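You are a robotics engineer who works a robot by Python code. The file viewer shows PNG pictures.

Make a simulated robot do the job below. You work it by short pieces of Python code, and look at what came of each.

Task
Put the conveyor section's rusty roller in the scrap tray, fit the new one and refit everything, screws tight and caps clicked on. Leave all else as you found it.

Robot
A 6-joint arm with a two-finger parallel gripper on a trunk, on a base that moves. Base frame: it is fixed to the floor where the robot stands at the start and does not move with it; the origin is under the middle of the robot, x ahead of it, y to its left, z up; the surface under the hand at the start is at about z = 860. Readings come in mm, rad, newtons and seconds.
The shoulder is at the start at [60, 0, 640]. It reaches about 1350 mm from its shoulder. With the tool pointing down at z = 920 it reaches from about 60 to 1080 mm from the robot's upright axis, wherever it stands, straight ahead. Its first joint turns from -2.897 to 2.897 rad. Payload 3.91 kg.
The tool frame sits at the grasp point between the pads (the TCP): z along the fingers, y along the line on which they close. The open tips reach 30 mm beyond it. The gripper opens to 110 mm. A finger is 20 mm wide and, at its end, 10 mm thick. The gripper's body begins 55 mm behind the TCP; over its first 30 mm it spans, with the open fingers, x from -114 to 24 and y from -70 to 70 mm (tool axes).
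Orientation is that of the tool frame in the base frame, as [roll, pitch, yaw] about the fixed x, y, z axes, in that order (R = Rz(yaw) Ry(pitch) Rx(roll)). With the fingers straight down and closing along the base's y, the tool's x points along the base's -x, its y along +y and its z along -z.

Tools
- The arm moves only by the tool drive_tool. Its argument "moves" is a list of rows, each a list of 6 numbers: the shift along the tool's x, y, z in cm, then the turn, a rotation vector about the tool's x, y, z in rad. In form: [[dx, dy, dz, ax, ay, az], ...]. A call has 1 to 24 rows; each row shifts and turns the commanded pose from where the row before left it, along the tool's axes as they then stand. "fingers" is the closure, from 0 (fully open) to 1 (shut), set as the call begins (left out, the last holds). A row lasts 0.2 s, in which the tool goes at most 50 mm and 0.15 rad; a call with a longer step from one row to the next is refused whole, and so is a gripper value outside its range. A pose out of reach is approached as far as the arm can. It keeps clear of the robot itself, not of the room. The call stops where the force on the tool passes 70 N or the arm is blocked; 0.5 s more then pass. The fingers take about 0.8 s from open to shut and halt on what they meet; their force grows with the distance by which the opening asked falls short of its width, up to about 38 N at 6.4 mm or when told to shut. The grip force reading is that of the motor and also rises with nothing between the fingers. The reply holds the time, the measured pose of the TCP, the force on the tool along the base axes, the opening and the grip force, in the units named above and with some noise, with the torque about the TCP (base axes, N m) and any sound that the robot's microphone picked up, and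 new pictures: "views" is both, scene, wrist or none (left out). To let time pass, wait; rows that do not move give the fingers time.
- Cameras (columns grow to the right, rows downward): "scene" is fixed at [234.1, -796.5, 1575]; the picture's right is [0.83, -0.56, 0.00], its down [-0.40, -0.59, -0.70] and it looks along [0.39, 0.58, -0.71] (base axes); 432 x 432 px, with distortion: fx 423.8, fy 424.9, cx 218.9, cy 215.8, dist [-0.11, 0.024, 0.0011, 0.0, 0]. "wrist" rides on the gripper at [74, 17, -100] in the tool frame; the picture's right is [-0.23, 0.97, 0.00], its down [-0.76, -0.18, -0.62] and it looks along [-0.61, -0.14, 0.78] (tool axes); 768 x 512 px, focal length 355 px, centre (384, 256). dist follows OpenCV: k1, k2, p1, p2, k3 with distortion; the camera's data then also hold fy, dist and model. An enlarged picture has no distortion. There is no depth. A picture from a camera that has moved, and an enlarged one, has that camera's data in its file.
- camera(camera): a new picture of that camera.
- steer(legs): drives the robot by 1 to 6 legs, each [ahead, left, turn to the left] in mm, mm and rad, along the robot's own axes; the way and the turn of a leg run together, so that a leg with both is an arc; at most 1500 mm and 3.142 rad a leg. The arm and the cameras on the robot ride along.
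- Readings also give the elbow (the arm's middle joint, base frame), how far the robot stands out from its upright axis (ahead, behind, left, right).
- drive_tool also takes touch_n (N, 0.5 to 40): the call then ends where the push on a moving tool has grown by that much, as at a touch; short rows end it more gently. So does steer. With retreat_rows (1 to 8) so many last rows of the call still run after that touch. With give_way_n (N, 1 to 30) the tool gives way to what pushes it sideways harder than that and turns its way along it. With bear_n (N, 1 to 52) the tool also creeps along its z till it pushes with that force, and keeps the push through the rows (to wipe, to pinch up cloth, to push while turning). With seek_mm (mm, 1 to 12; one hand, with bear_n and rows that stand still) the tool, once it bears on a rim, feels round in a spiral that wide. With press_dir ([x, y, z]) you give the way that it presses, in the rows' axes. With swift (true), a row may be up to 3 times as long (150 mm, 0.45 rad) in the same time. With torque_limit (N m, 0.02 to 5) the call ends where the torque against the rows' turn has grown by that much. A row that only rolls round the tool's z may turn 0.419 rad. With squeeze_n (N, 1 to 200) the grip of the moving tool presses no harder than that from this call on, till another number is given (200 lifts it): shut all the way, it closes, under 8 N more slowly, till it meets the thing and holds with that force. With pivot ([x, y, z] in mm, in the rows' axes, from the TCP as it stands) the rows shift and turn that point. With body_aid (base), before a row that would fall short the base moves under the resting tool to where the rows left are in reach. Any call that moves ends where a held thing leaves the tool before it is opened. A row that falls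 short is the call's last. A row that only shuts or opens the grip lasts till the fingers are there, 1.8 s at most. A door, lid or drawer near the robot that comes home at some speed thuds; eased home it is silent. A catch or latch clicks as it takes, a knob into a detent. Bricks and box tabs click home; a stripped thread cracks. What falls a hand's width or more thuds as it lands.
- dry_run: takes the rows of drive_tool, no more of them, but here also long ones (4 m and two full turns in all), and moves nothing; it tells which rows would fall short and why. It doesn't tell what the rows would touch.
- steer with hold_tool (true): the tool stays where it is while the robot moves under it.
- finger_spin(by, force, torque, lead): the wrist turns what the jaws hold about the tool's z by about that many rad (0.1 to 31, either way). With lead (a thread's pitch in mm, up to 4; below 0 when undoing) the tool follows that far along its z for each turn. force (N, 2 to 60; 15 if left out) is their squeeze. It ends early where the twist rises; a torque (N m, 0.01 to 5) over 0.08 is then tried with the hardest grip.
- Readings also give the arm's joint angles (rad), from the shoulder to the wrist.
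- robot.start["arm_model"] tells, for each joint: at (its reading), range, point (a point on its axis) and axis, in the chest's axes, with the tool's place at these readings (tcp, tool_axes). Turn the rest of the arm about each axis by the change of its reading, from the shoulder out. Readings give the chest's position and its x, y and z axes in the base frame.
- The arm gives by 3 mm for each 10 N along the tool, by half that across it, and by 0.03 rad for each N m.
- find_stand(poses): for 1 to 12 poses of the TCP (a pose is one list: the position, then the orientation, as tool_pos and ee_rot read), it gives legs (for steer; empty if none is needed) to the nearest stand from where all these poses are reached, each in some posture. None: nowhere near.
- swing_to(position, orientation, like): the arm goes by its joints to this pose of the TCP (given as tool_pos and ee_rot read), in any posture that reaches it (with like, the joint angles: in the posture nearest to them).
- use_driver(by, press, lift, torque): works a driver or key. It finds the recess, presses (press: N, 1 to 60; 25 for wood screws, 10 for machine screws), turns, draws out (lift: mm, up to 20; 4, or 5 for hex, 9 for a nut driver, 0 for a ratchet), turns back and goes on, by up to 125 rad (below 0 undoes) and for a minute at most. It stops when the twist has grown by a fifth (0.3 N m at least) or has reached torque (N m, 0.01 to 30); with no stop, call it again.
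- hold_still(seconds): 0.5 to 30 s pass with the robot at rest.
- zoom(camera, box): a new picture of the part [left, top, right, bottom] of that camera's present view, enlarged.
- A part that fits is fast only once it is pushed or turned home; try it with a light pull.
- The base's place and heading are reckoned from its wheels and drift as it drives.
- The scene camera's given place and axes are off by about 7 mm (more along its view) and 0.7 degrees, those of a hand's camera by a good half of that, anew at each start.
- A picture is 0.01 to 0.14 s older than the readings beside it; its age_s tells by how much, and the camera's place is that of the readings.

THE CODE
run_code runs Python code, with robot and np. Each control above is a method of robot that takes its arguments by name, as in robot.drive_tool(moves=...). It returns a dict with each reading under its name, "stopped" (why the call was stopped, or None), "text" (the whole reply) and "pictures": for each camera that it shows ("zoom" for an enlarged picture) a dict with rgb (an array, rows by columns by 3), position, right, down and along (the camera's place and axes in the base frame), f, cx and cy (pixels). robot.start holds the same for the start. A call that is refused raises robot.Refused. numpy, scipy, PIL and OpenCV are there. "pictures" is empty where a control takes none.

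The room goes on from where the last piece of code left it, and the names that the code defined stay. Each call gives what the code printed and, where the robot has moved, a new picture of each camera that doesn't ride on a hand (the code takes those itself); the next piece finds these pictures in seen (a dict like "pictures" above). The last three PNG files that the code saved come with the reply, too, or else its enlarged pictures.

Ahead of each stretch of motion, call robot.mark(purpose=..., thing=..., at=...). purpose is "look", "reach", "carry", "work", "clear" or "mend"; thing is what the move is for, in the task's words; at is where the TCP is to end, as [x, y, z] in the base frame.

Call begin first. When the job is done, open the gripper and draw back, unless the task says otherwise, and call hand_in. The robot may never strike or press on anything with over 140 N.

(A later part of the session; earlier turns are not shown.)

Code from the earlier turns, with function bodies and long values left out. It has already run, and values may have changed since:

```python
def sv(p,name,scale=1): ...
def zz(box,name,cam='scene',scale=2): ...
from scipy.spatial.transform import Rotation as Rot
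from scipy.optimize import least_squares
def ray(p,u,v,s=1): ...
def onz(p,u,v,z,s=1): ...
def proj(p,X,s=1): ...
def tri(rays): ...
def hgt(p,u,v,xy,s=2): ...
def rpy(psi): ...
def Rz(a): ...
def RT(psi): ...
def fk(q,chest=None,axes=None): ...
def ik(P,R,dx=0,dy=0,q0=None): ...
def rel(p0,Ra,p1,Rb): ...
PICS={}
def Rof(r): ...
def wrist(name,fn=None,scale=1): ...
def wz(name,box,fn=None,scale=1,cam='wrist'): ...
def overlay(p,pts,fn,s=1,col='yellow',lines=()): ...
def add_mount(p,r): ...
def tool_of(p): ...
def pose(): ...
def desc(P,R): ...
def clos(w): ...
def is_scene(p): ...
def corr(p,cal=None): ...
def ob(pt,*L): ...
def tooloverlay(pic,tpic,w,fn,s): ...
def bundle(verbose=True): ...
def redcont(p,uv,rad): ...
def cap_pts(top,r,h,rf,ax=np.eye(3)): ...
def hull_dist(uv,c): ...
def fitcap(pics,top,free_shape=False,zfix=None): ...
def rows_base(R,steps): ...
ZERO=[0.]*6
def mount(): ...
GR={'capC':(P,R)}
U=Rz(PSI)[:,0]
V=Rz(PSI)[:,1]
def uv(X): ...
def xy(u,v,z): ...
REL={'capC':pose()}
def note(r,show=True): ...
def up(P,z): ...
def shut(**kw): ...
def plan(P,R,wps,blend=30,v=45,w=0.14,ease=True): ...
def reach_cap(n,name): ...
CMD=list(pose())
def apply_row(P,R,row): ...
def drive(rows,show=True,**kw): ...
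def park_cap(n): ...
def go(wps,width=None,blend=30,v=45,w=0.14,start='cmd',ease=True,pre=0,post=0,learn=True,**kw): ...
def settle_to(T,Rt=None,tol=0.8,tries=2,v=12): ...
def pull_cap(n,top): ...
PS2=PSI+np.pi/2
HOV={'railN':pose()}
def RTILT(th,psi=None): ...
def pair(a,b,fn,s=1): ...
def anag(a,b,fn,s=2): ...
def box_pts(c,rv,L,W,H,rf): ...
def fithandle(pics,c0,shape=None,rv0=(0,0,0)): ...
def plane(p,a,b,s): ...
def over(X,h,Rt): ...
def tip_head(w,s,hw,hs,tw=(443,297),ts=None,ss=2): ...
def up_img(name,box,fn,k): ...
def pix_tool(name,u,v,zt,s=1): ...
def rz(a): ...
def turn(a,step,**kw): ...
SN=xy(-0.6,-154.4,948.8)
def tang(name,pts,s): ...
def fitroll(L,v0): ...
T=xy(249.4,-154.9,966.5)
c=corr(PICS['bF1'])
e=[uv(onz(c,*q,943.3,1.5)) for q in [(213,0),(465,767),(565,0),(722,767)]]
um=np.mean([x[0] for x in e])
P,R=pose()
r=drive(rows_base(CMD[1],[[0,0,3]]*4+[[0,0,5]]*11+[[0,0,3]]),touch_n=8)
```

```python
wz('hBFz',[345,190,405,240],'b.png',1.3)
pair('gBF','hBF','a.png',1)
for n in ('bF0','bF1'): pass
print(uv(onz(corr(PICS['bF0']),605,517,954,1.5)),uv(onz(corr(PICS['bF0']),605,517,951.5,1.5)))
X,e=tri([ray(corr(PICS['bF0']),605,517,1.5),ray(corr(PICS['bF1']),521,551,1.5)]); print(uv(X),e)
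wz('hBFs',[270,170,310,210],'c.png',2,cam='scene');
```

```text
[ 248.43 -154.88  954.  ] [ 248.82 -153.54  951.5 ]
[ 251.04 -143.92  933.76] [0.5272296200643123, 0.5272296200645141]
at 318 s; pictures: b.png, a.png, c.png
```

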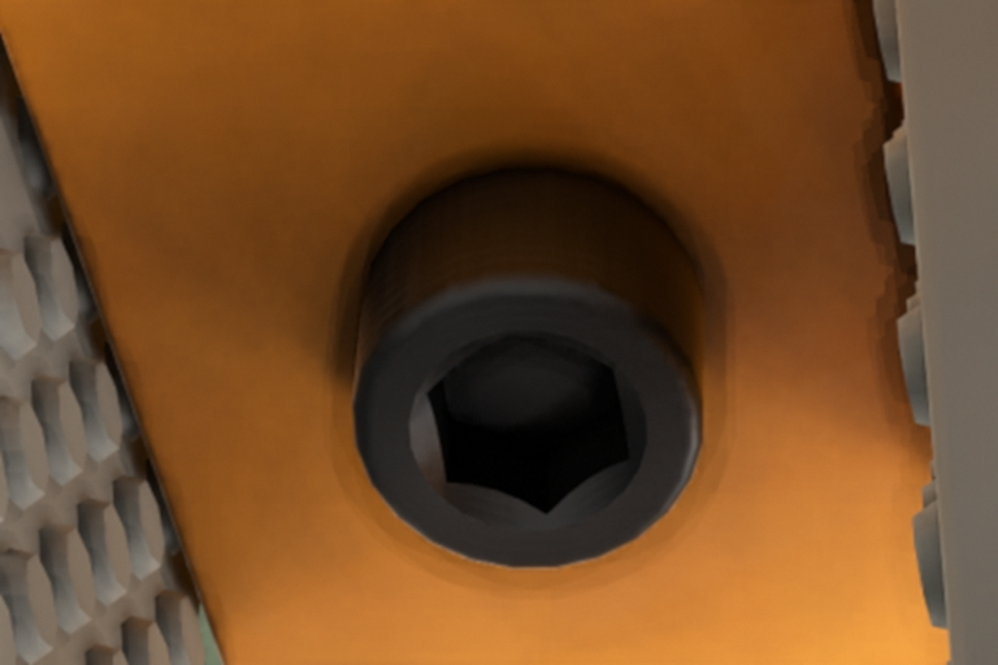

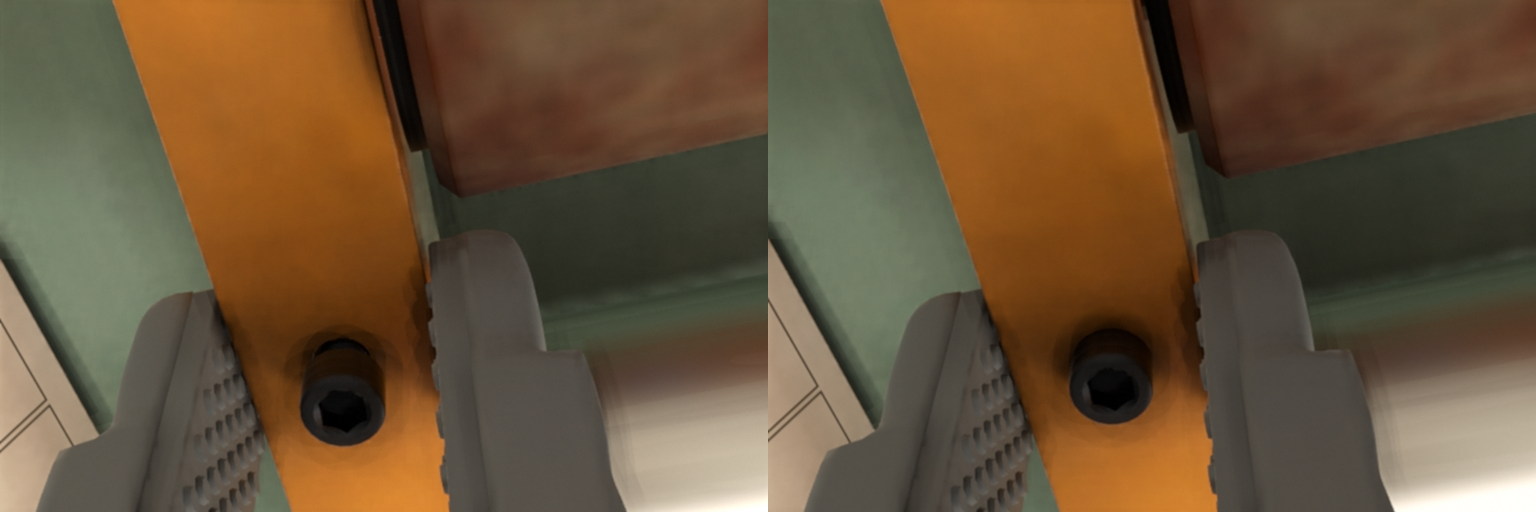

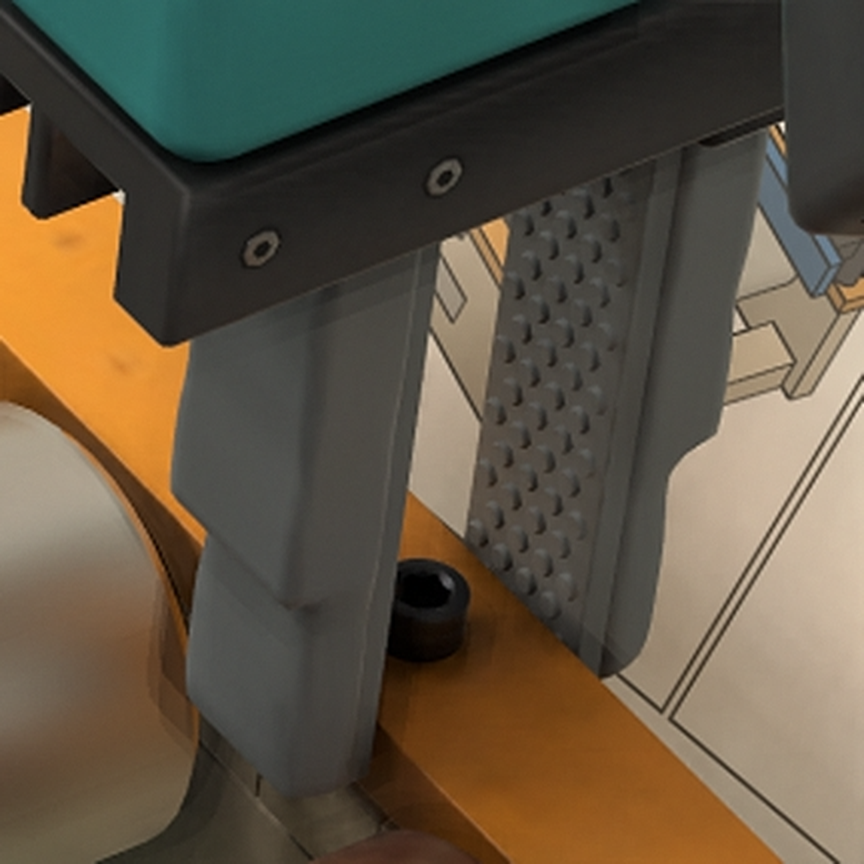

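```python
robot.mark(purpose='mend',thing='far clamp bar held by its screw',at=up(pose()[0],976).tolist())
r=drive(rows_base(CMD[1],[[0,0,1]]*4)+[ZERO]*3)
P,R=pose(); print(desc(P,R),uv(P))
wz('hBFs2',[270,170,310,210],cam='scene'); anag('hBFs','hBFs2','a.png')
```

```text
t 319.9 pos [725.1, -306.5, 973.7] rot [-3.136, -0.004, -1.649] F [0.4, 0.2, -2.3] T [0.01, -0.04, -0.07] w 23.7 g 37.9 
   > mean force: [0.55, -0.2, -2.11]
    meas-cmd [ 1.13  0.15  0.66 -3.12 -2.4  -0.67]
P [725.69, -306.58, 974.23] psi 1.4921 zaxis [0.0024, -0.0031, -1.0] [ 248.69 -154.67  974.23]
at 320 s; pictures: scene, a.png
```

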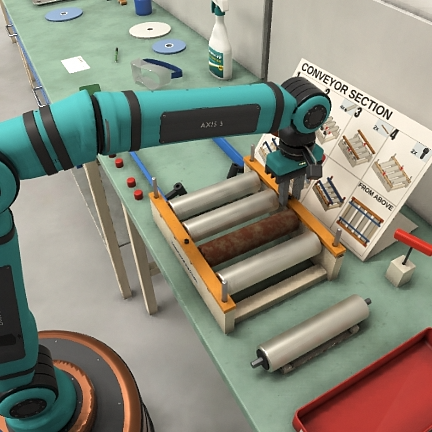

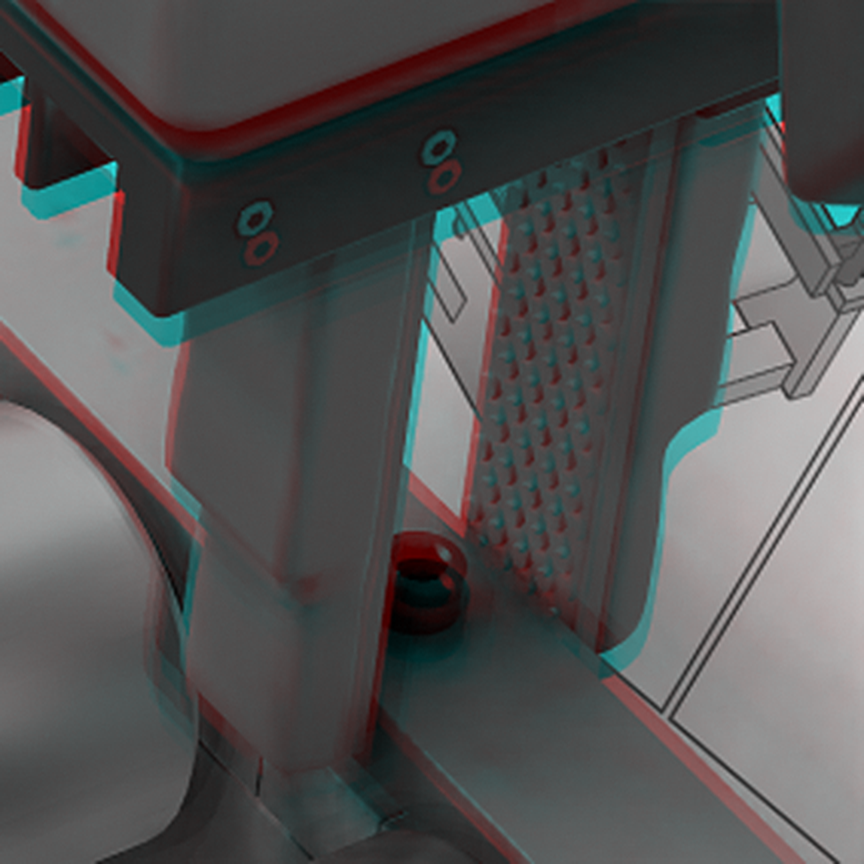

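```python
robot.mark(purpose='work',thing='lift far clamp bar off its pins',at=up(pose()[0],1035).tolist())
r=drive(rows_base(CMD[1],[[.05,0,5]]*12),touch_n=10)
HOV['barF']=pose(); print(desc(*HOV['barF']),uv(HOV['barF'][0]))
wz('hBFsB',[305,195,377,267],'a.png',2,cam='scene'); wz('hBFsD',[220,115,292,187],'b.png',2,cam='scene'); wz('hBF',[270,100,510,260]); wrist('hBFf','c.png',1.5);
```

```text
t 322.8 pos [726.2, -306.9, 1034.7] rot [-3.138, -0.004, -1.649] F [-0.2, -0.1, -2.1] T [-0.03, -0.02, -0.03] w 23.7 g 39.1 
    meas-cmd [ 1.16 -0.52  2.27 -3.12 -2.8   0.84]
P [726.32, -307.24, 1035.84] psi 1.4936 zaxis [0.0028, -0.0031, -1.0] [ 249.38 -155.28 1035.84]
at 323 s; pictures: scene, a.png, b.png, c.png
```

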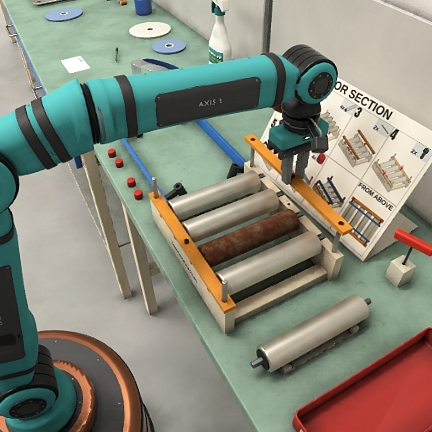

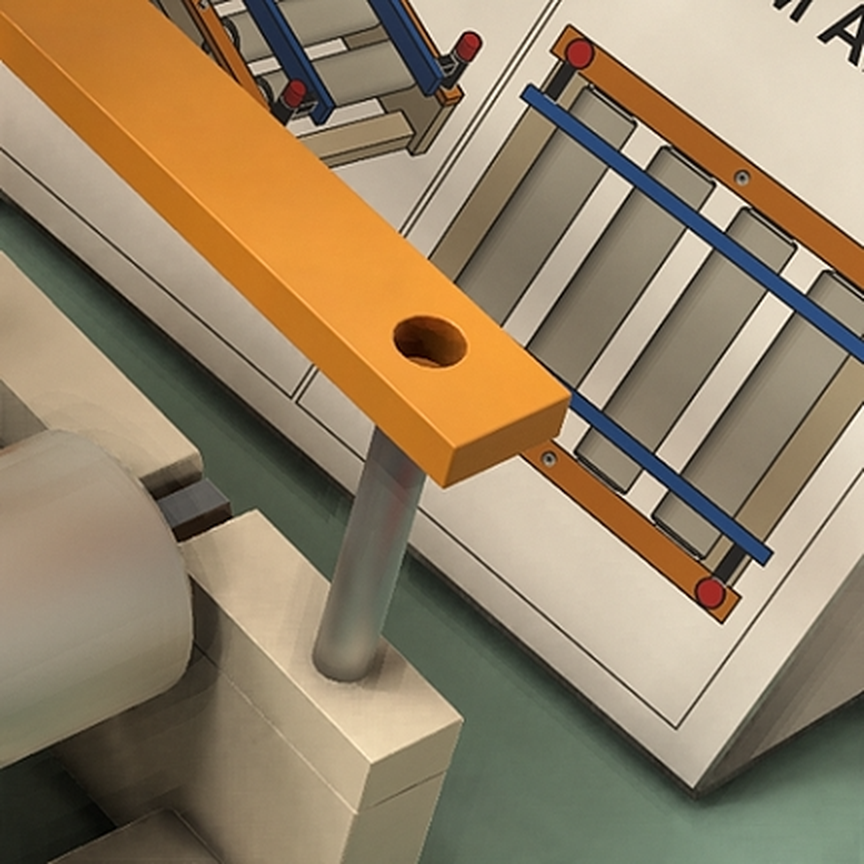

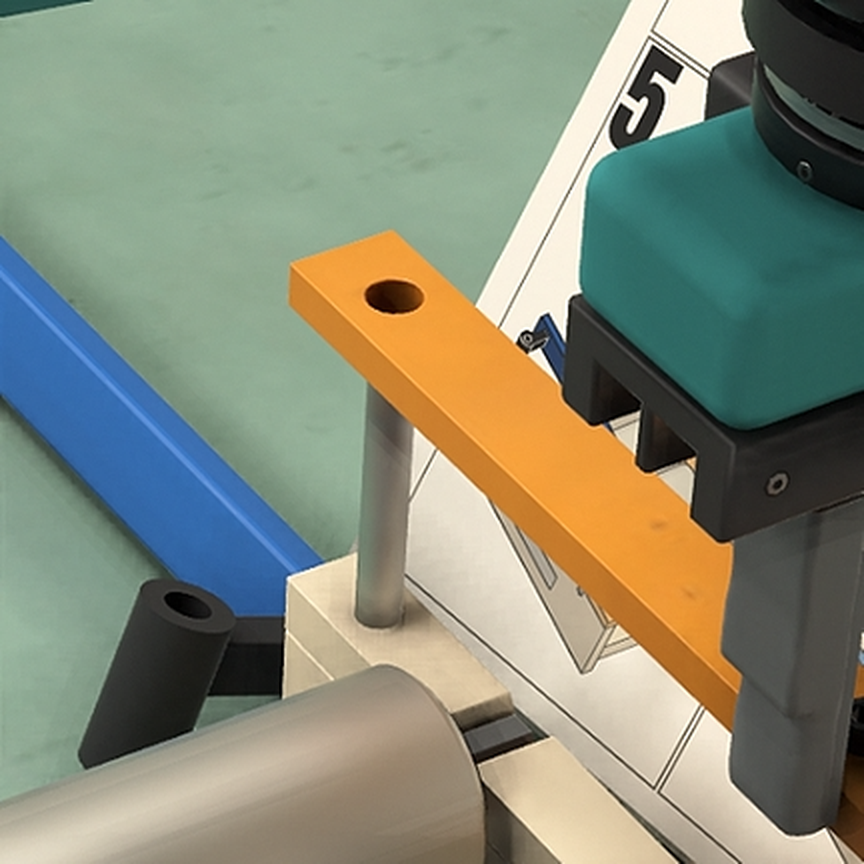

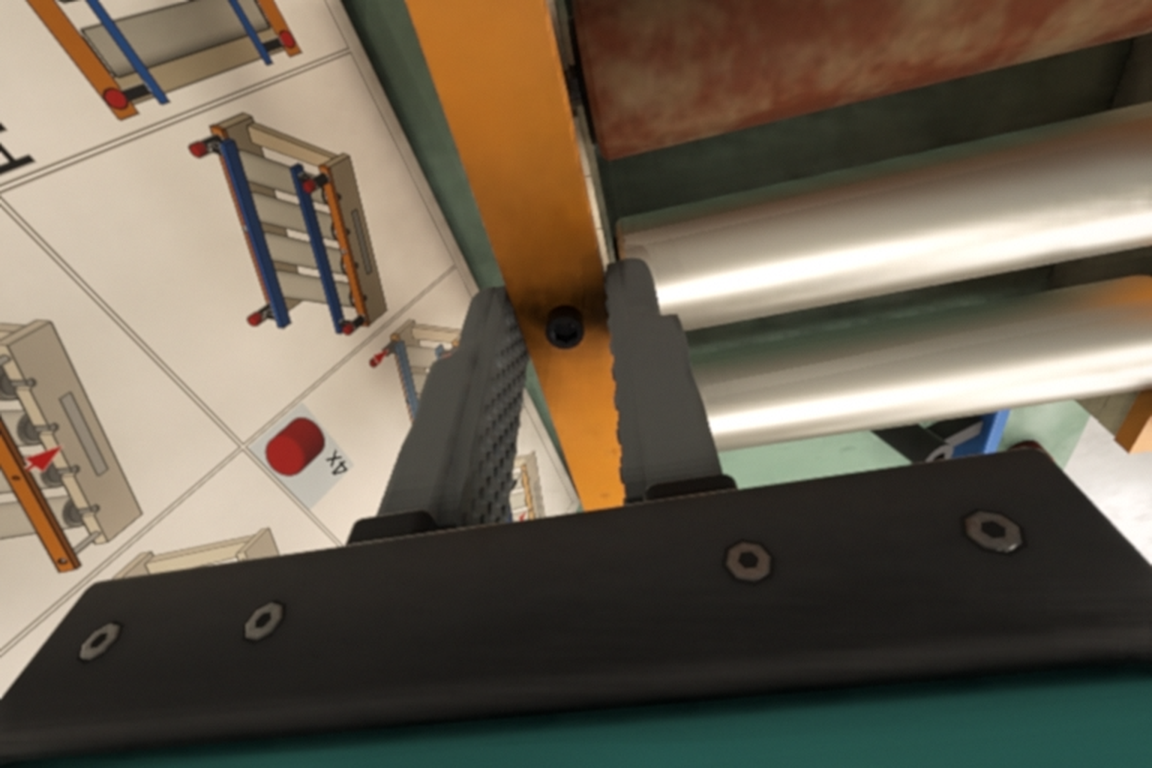

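```python
def park_bar(n,u,name):
    P,R=pose()
    T=xy(u,211,892)
    robot.mark(purpose='carry',thing=name+' to the table',at=T.tolist())
    r=go([(up(P,1062),RT(PS2)),(up(T,1062),RT(PS2)),(up(T,905),RT(PS2),35)],blend=25,v=38)
    r=drive(rows_base(CMD[1],[[0,0,-2]]*3+[[0,0,-1.3]]*10),touch_n=4.5)
    REL[n]=pose(); print(desc(*REL[n]),uv(REL[n][0]))
    wz('rel'+n,[270,100,510,260],'a.png',1.5)
    return r
r=park_bar('barF',180,'far clamp bar')
wz('relBFs',[130,90,260,220],'b.png',2,cam='scene');
```

```text
t 327.6 pos [683.4, 64.7, 906.1] rot [-3.14, 0.002, -1.648] F [-0.4, 0.7, -3.6] T [0.03, -0.03, 0.02] w 23.7 g 37.3 
    meas-cmd [-0.67  1.74  2.97  2.61  0.8  -1.49]
  rows 18 P [685.03, 65.08, 907.97] psi 1.4913 zaxis [-0.0008, 0.0026, -1.0] uv [179.2  212.69 907.97]
t 330.4 pos [686.4, 63.2, 893.5] rot [-3.14, 0.0, -1.648] F [-0.3, 0.2, -1.4] T [0.01, 0.0, -0.02] w 23.7 g 38.1 STOP
   > stopped in row 12: the force on the tool changed by as much as was asked; the commanded pose now lies on the row's line, as far along as the tool got
    meas-cmd [ 0.3   0.12  0.   -0.03  0.92 -0.64]
P [685.76, 64.06, 893.5] psi 1.4920 zaxis [-0.001, 0.0003, -1.0] [180.01 211.73 893.5 ]
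at 331 s; pictures: scene, a.png, b.png
```

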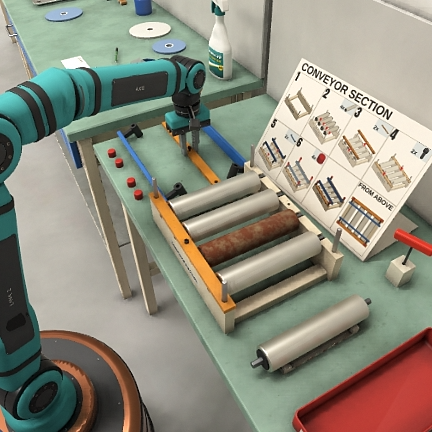

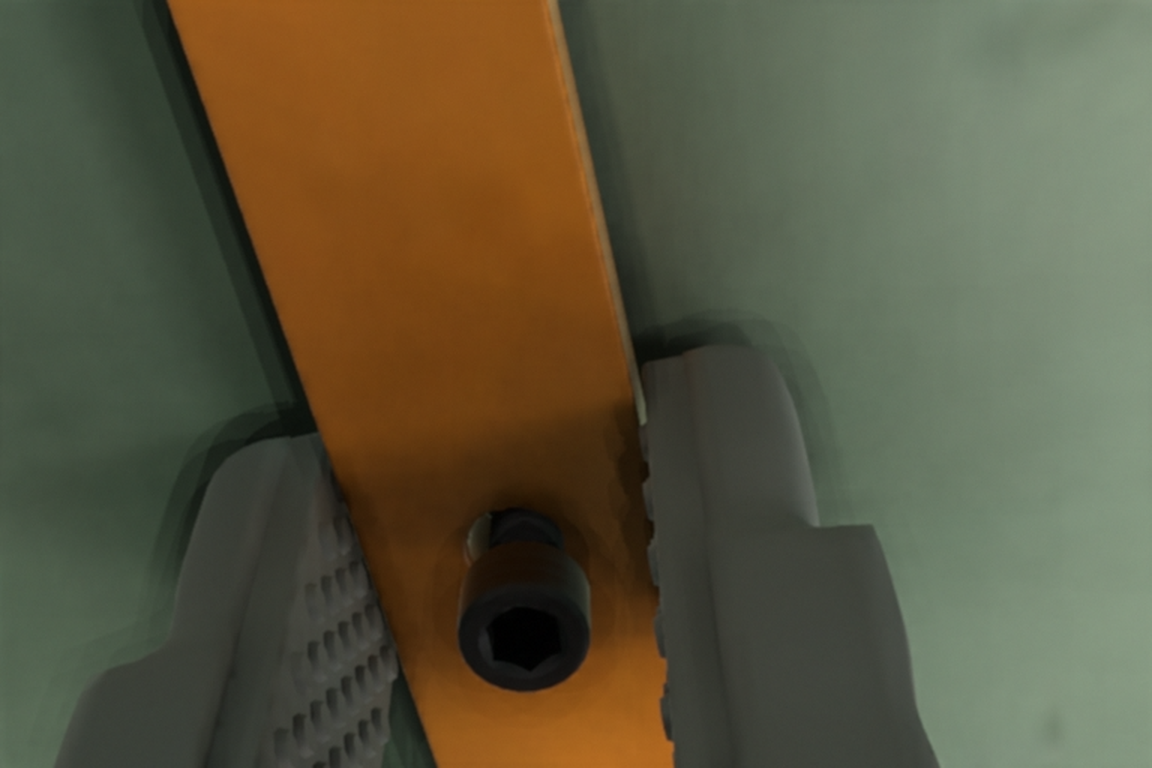

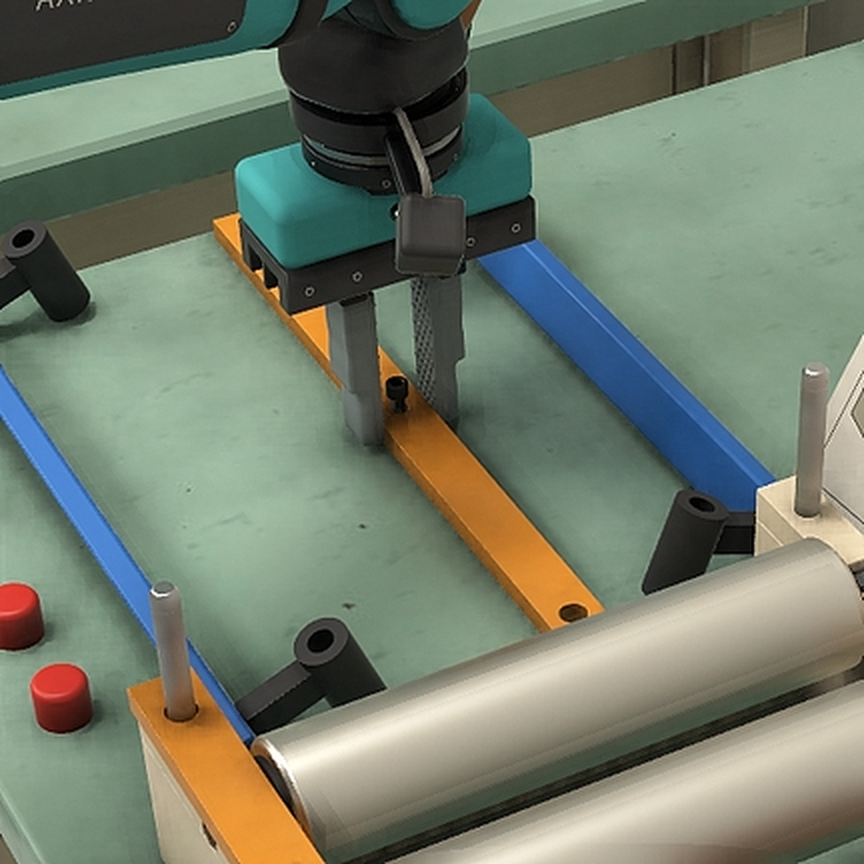

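```python
P,R=pose()
PSP=-0.55
T=up(SN,973.5)
robot.mark(purpose='reach',thing='near screw head',at=T.tolist())
r=go([(up(P,950),None,30),(xy(140,120,1050),RT(PS2-.55)),(up(T,1045),RT(PSP)),(up(T,986),None,22)],width=32,pre=1,blend=35,post=1,w=0.145)
wz('n1',[320,130,440,210],'a.png',1.5); wz('n1s',[168,214,208,254],'c.png',1.5,cam='scene');
```

```text
t 336.2 pos [477.1, -288.6, 983.9] rot [3.139, 0.005, 2.595] F [0.3, 0.5, 0.9] T [0.01, 0.0, -0.02] w 31.9 g 0.1 
    meas-cmd [ 1.78 -2.27 -2.32  0.35 -5.49  3.2 ]
  rows 24 P [478.95, -289.16, 983.68] psi -0.5468 zaxis [0.0055, 0.0004, -1.0] uv [   1.35 -156.53  983.68]
at 336 s; pictures: scene, a.png, c.png
```

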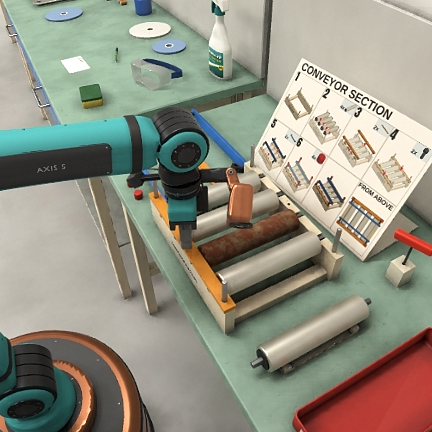

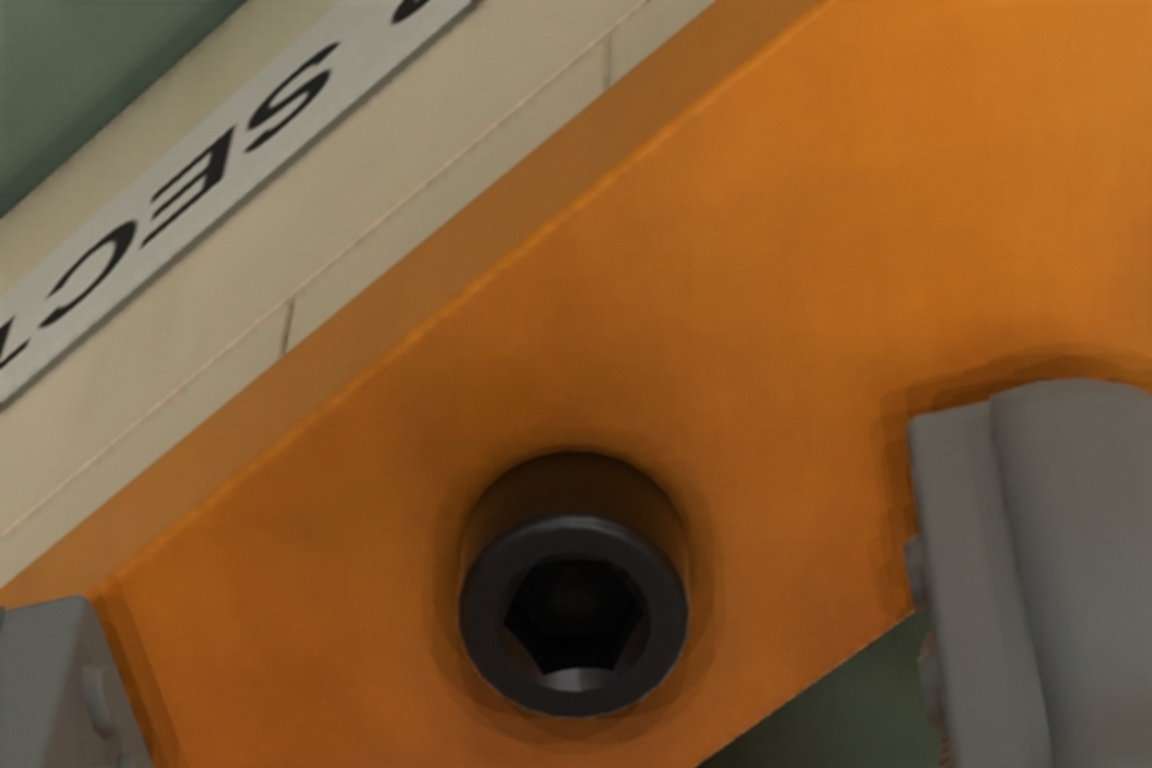

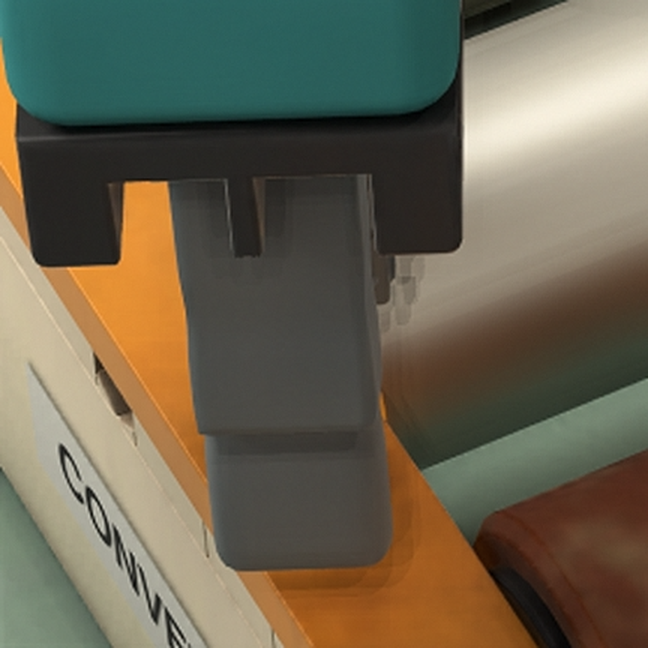

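```python
ht=pix_tool('n1',574,617,35.4,1.5); print(ht)
P,R=pose(); d=R@np.array([ht[0],ht[1],0]); print(uv(P+R@ht))
r=drive(rows_base(CMD[1],[d*.65+[0,0,-3.2],[0,0,-2.8],[0,0,-1.3],[0,0,-.9]]),touch_n=3,fingers=clos(18.5))
P,R=pose(); print(desc(P,R),uv(P))
wz('n2',[320,140,440,220],'a.png',1.5);
```

```text
[ 1.54  1.31 35.4 ]
[   0.76 -154.64  948.28]
t 337.4 pos [476.3, -287.2, 976.6] rot [3.139, 0.005, 2.595] F [0.8, 0.5, -0.2] T [0.0, 0.02, 0.01] w 18.9 g 0.1 
    meas-cmd [-0.01  0.26 -0.13 -0.86 -5.11  4.65]
P [477.37, -286.17, 976.86] psi -0.5450 zaxis [0.0058, -0.0008, -1.0] [  -0.45 -153.68  976.86]
at 337 s; pictures: scene, a.png
```

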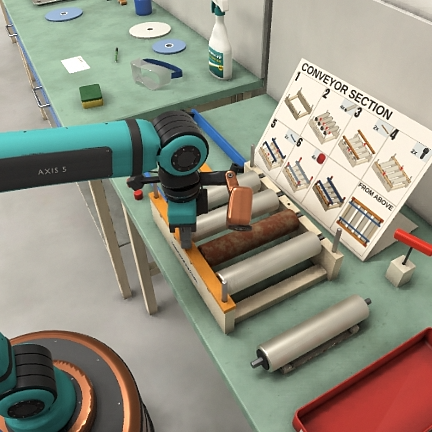

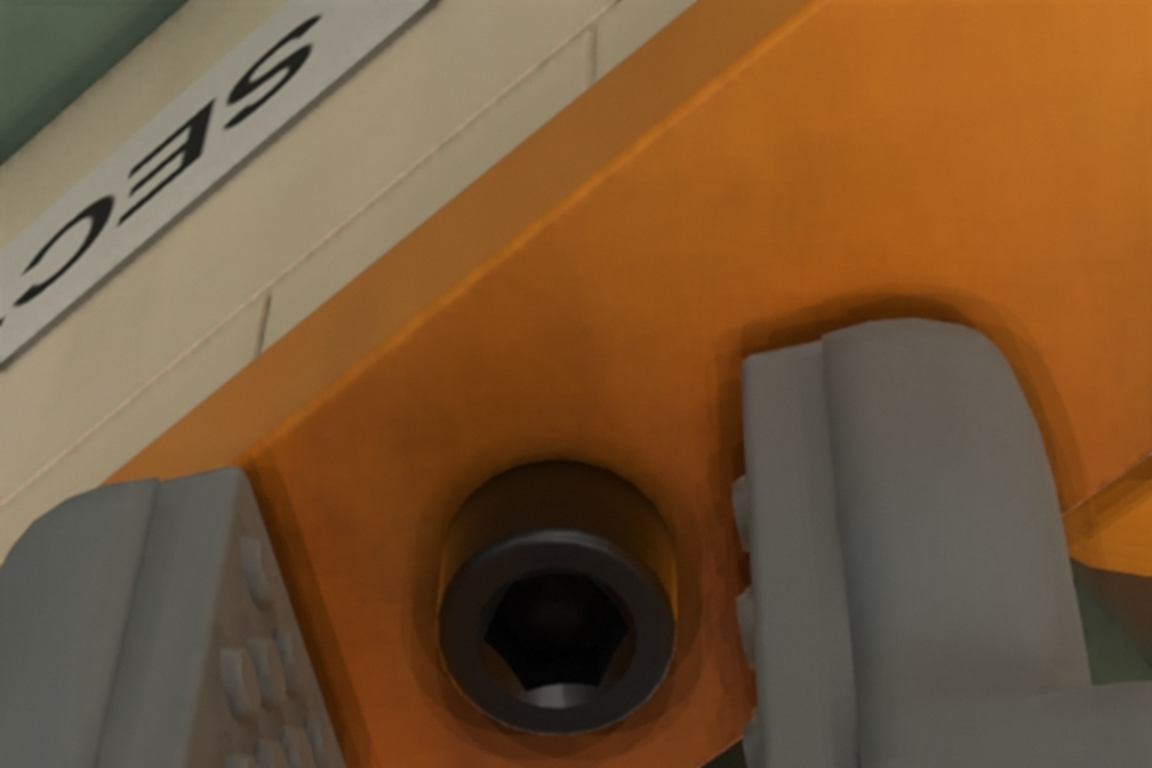

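```python
print(pix_tool('n2',557,632,28.5,1.5))
r=drive(rows_base(CMD[1],[[0,0,-1.5],[0,0,-1.3]]),touch_n=3); P,R=pose(); print(desc(P,R),uv(P))
robot.mark(purpose='work',thing='spin out near screw',at=(pose()[0]+[0,0,6]).tolist())
for i in range(2):
    r=note(robot.finger_spin(by=-31,force=15,lead=-1.0))
    P,R=pose(); print(desc(P,R),uv(P))
    wz('n3%d'%i,[320,140,440,220],'ab'[i]+'.png',1.2)
    if r['stopped']: break
```

```text
[ 0.38  0.45 28.5 ]
t 338.2 pos [477.8, -287.0, 974.4] rot [3.139, 0.005, 2.595] F [0.2, 0.0, -0.2] T [-0.01, 0.01, 0.0] w 18.9 g 0.0 
    meas-cmd [ 0.63 -0.35 -0.16  0.18 -5.62  4.4 ]
P [478.01, -286.78, 974.03] psi -0.5452 zaxis [0.0063, 0.0002, -1.0] [   0.23 -154.24  974.03]
t 407.1 pos [478.1, -287.6, 975.6] rot [-3.141, -0.003, -0.7] F [-1.0, -0.3, -0.6] T [0.0, 0.02, 0.0] w 16.7 g 0.1 
   > mean force: [-0.18, -0.49, -0.08]
   > fingers rolled: -18.675
   > strokes: 7
P [478.22, -287.36, 976.08] psi 2.4414 zaxis [0.0021, -0.0021, -1.0] [   0.49 -154.79  976.08]
t 446.8 pos [478.5, -286.4, 982.4] rot [-3.139, -0.013, -0.693] F [0.0, 0.1, -0.2] T [0.01, 0.03, 0.02] w 8.3 g 24.6 STOP
   > fingers rolled: -9.425
   > strokes: 4
   > stopped: it has come off its thread and is still held
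P [476.44, -286.42, 984.2] psi 2.4500 zaxis [0.0094, -0.0078, -0.9999] [  -1.36 -154.    984.2 ]
at 447 s; pictures: scene, a.png, b.png
```

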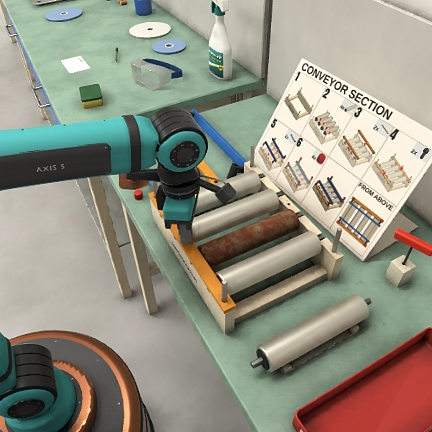

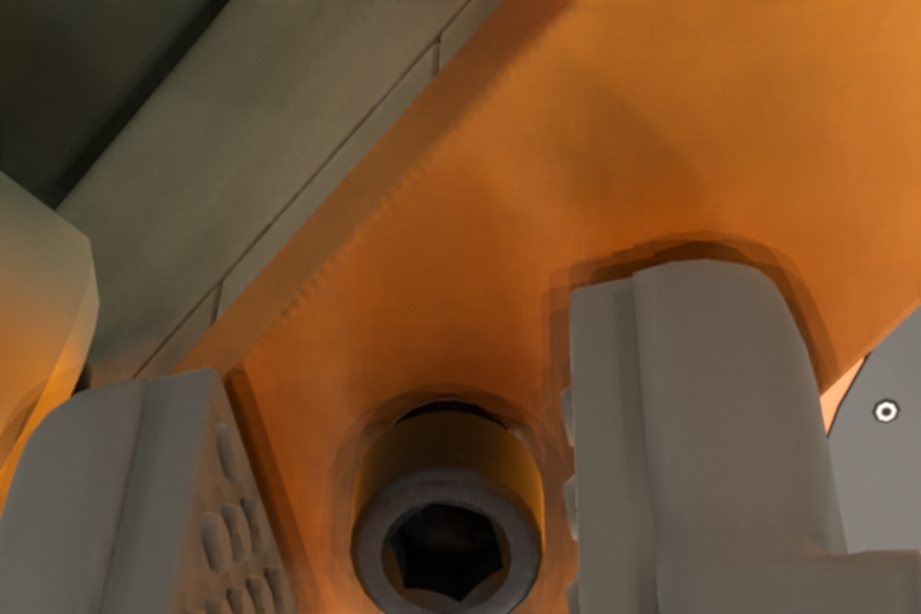

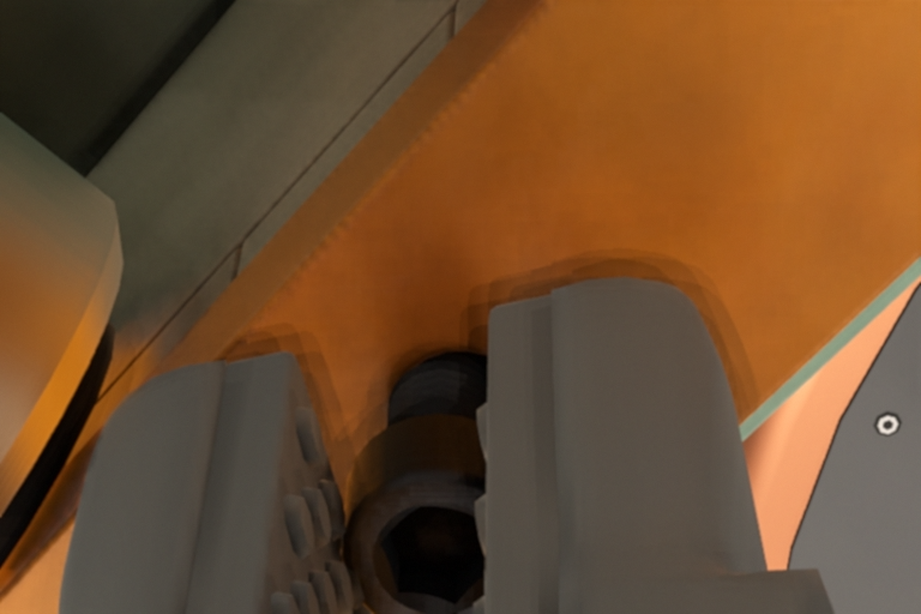

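```python
CMD[0],CMD[1]=pose()
robot.mark(purpose='carry',thing='rest near screw in its bar',at=(pose()[0]+[0,0,-4]).tolist())
r=drive(rows_base(CMD[1],[[0.2,-.1,-.9]]*4),touch_n=2)
P,R=pose(); print(desc(P,R),uv(P))
T=xy(-0.2,-154.3,966)
robot.mark(purpose='reach',thing='near clamp bar',at=T.tolist())
r=go([(up(P,985),None,8),(up(T,987),RT(PS2))],width=20,pre=1,blend=3,learn=True)
r=go([(up(T,975),RT(PS2))],width=36,v=6,learn=True)
wz('bN1',[270,100,510,260],'a.png',1.5);
```

```text
t 448.3 pos [478.0, -286.4, 980.7] rot [-3.139, -0.013, -0.693] F [-0.9, 0.8, 0.2] T [-0.03, 0.05, 0.01] w 8.3 g 24.7 STOP
   > stopped in row 4: the force on the tool changed by as much as was asked; the commanded pose now lies on the row's line, as far along as the tool got
    meas-cmd [-0.29  0.33 -0.1   0.43  1.49  1.8 ]
P [476.88, -286.46, 980.8] psi 2.4518 zaxis [0.0079, -0.0074, -0.9999] [  -0.92 -154.    980.8 ]
t 451.1 pos [480.1, -286.0, 985.7] rot [-3.141, 0.002, -1.652] F [-0.3, 1.2, 0.3] T [-0.04, 0.02, 0.01] w 20.1 g 0.0 
    meas-cmd [ 1.15  0.54 -0.08  1.09  2.77 -1.46]
  rows 11 P [478.73, -286.27, 986.92] psi 1.4913 zaxis [-0.0028, 0.0011, -1.0] uv [   0.9  -153.67  986.92]
t 452.2 pos [479.5, -286.7, 974.9] rot [-3.141, 0.002, -1.652] F [0.3, -0.6, -0.9] T [0.01, -0.03, 0.0] w 36.5 g 0.0 
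    meas-cmd [ 0.9  -0.09 -0.    1.6   0.69 -0.59]
  rows 4 P [478.47, -286.9, 975.0] psi 1.4922 zaxis [-0.0007, 0.0016, -1.0] uv [   0.7  -154.32  975.  ]
at 452 s; pictures: scene, a.png
```

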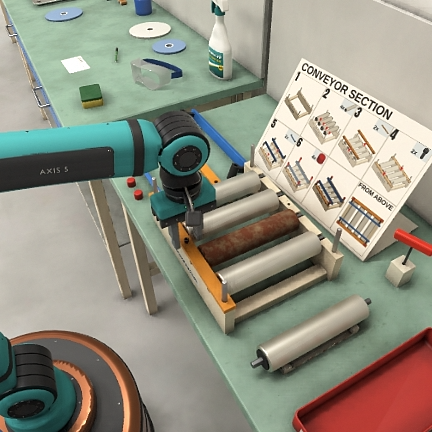

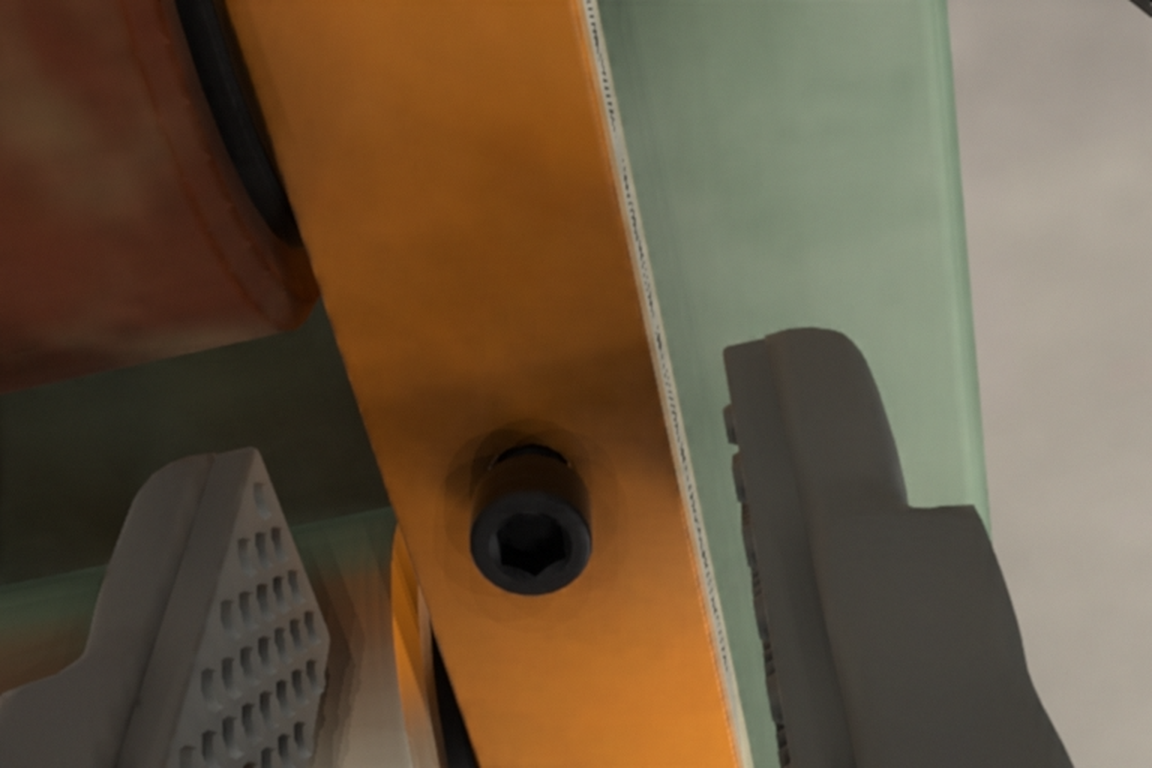

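```python
c=corr(PICS['bN1'])
e=[uv(onz(c,*q,942.8,1.5)) for q in [(226,0),(478,767),(579,0),(737,767)]]; print(e)
um=np.mean([x[0] for x in e]); assert abs(um+0.2)<2
r=go([(xy(um,-154.3,965.8),RT(PS2))],v=5,learn=False,touch_n=5)
assert not r['stopped']
r=drive([ZERO]*3,fingers=1.0); GR['barN']=pose(); print(desc(*GR['barN']),uv(GR['barN'][0]))
wz('gBN',[270,100,510,260]); wz('gBNsA',[195,255,267,327],cam='scene')
assert 22<r['gripper_width']<25.5 and np.linalg.norm(r['ft_force'])<7
P,R=pose()
robot.mark(purpose='work',thing='lift near clamp bar off its pins',at=up(P,1035).tolist())
r=drive(rows_base(CMD[1],[[0,0,2]]*5+[[0,0,5]]*12),touch_n=14)
HOV['barN']=pose(); print(desc(*HOV['barN']),uv(HOV['barN'][0]))
wz('hBNsA',[190,240,262,312],'a.png',2,cam='scene'); wz('hBNsC',[125,140,197,212],'b.png',2,cam='scene'); wz('hBN',[270,100,510,260]); wrist('hBNf','c.png',1.5);
```

```text
[array([  10.85, -196.54,  942.8 ]), array([  11.33, -126.03,  942.8 ]), array([ -13.04, -190.94,  942.8 ]), array([ -12.52, -120.57,  942.8 ])]
t 453.2 pos [477.6, -287.2, 965.7] rot [3.14, 0.002, -1.652] F [0.7, -0.7, 0.4] T [0.0, -0.02, 0.04] w 36.5 g 0.1 
    meas-cmd [ 1.45  0.25 -1.2   0.77  2.57 -2.06]
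  rows 4 P [478.39, -286.52, 964.6] psi 1.4907 zaxis [-0.0026, 0.0008, -1.0] uv [   0.59 -153.94  964.6 ]
t 454.2 pos [476.2, -286.9, 964.7] rot [-3.136, -0.002, -1.652] F [0.1, -0.4, 0.3] T [-0.11, 0.01, 0.01] w 23.8 g 38.0 
   > mean force: [-0.21, -0.47, 0.09]
    meas-cmd [ 0.22  1.54 -0.87 -2.83 -1.52 -4.27]
P [477.16, -285.23, 964.93] psi 1.4885 zaxis [0.0015, -0.0028, -1.0] [  -0.74 -152.75  964.93]
t 456.0 pos [477.5, -287.6, 969.2] rot [-3.136, -0.004, -1.652] F [-0.4, -1.2, -1.8] T [0.03, -0.02, 0.02] w 23.8 g 38.0 STOP
   > stopped in row 7: the force on the tool changed by as much as was asked; the commanded pose now lies on the row's line, as far along as the tool got
    meas-cmd [ 1.72  0.82  0.   -3.35 -3.68 -2.68]
P [478.66, -285.95, 969.04] psi 1.4901 zaxis [0.0037, -0.0034, -1.0] [   0.81 -153.35  969.04]
at 456 s; pictures: scene, a.png, b.png, c.png
```

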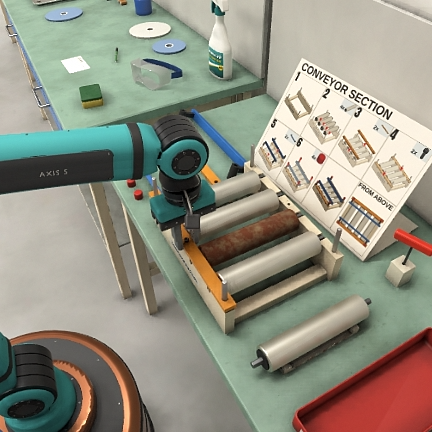

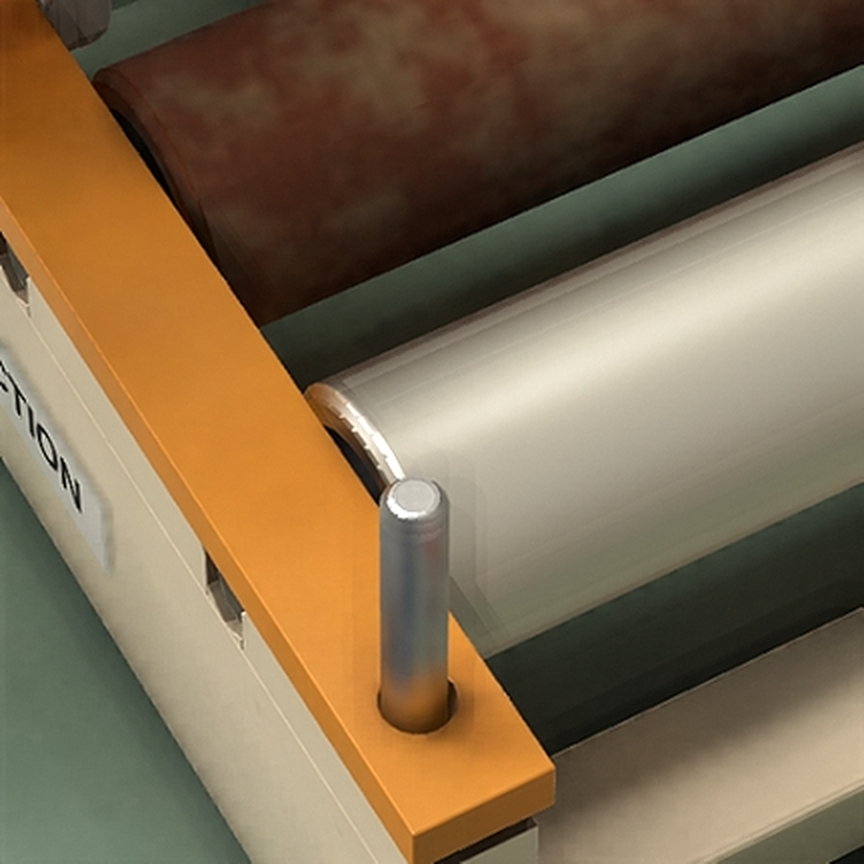

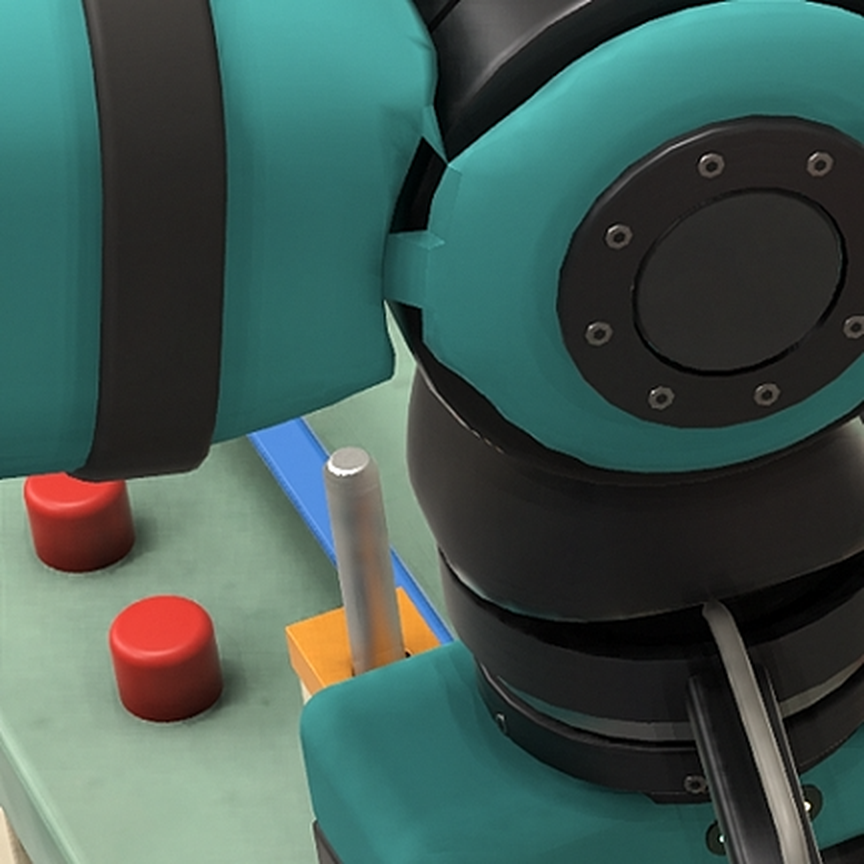

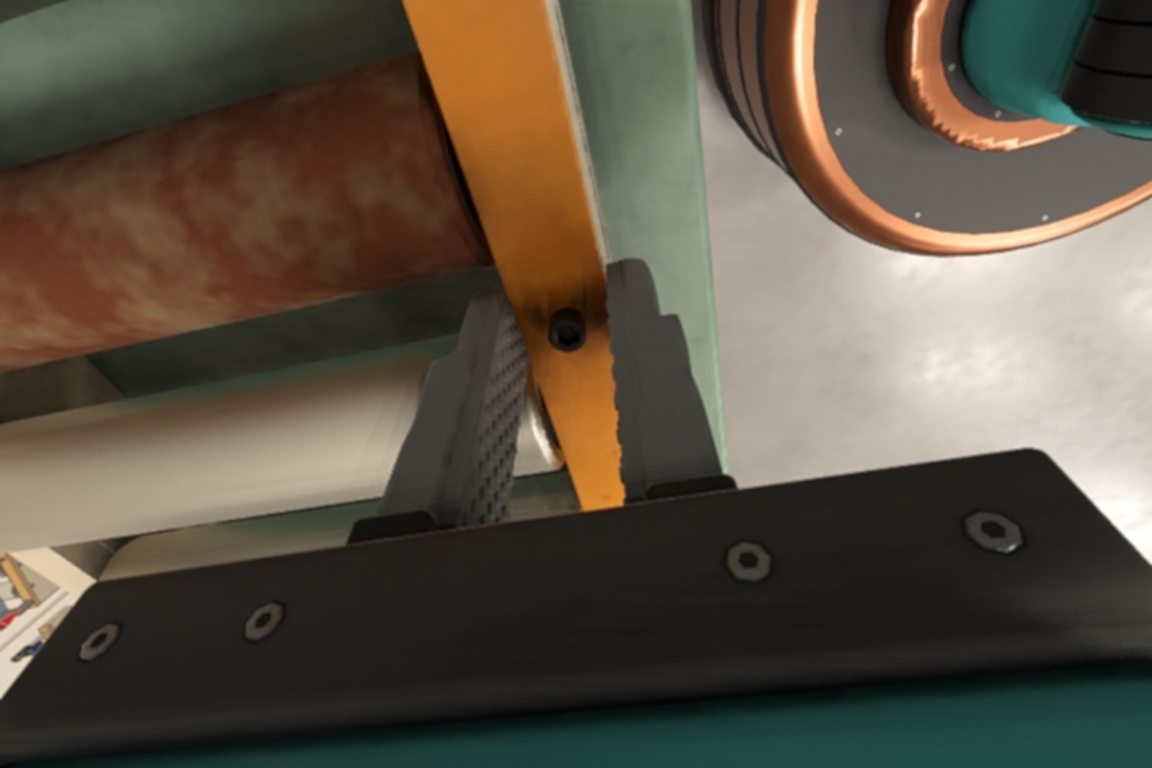

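```python
robot.mark(purpose='mend',thing='near clamp bar held by its screw',at=up(pose()[0],974).tolist())
wz('hBNs1',[168,214,208,254],cam='scene')
r=drive(rows_base(CMD[1],[[-.2,0,1]]*4)+[ZERO]*3)
P,R=pose(); print(desc(P,R),uv(P))
wz('hBNs2',[168,214,208,254],cam='scene'); anag('hBNs1','hBNs2','a.png',1.5)
```

```text
t 457.5 pos [475.7, -287.5, 972.7] rot [-3.136, -0.004, -1.652] F [0.5, 0.5, -1.9] T [0.0, 0.01, -0.03] w 23.8 g 37.8 
   > mean force: [0.77, 0.17, -2.19]
    meas-cmd [ 0.12 -0.89  0.44 -3.47 -5.87 -2.4 ]
P [476.26, -287.65, 973.49] psi 1.4904 zaxis [0.0059, -0.0035, -1.0] [  -1.45 -155.24  973.49]
at 458 s; pictures: scene, a.png
```

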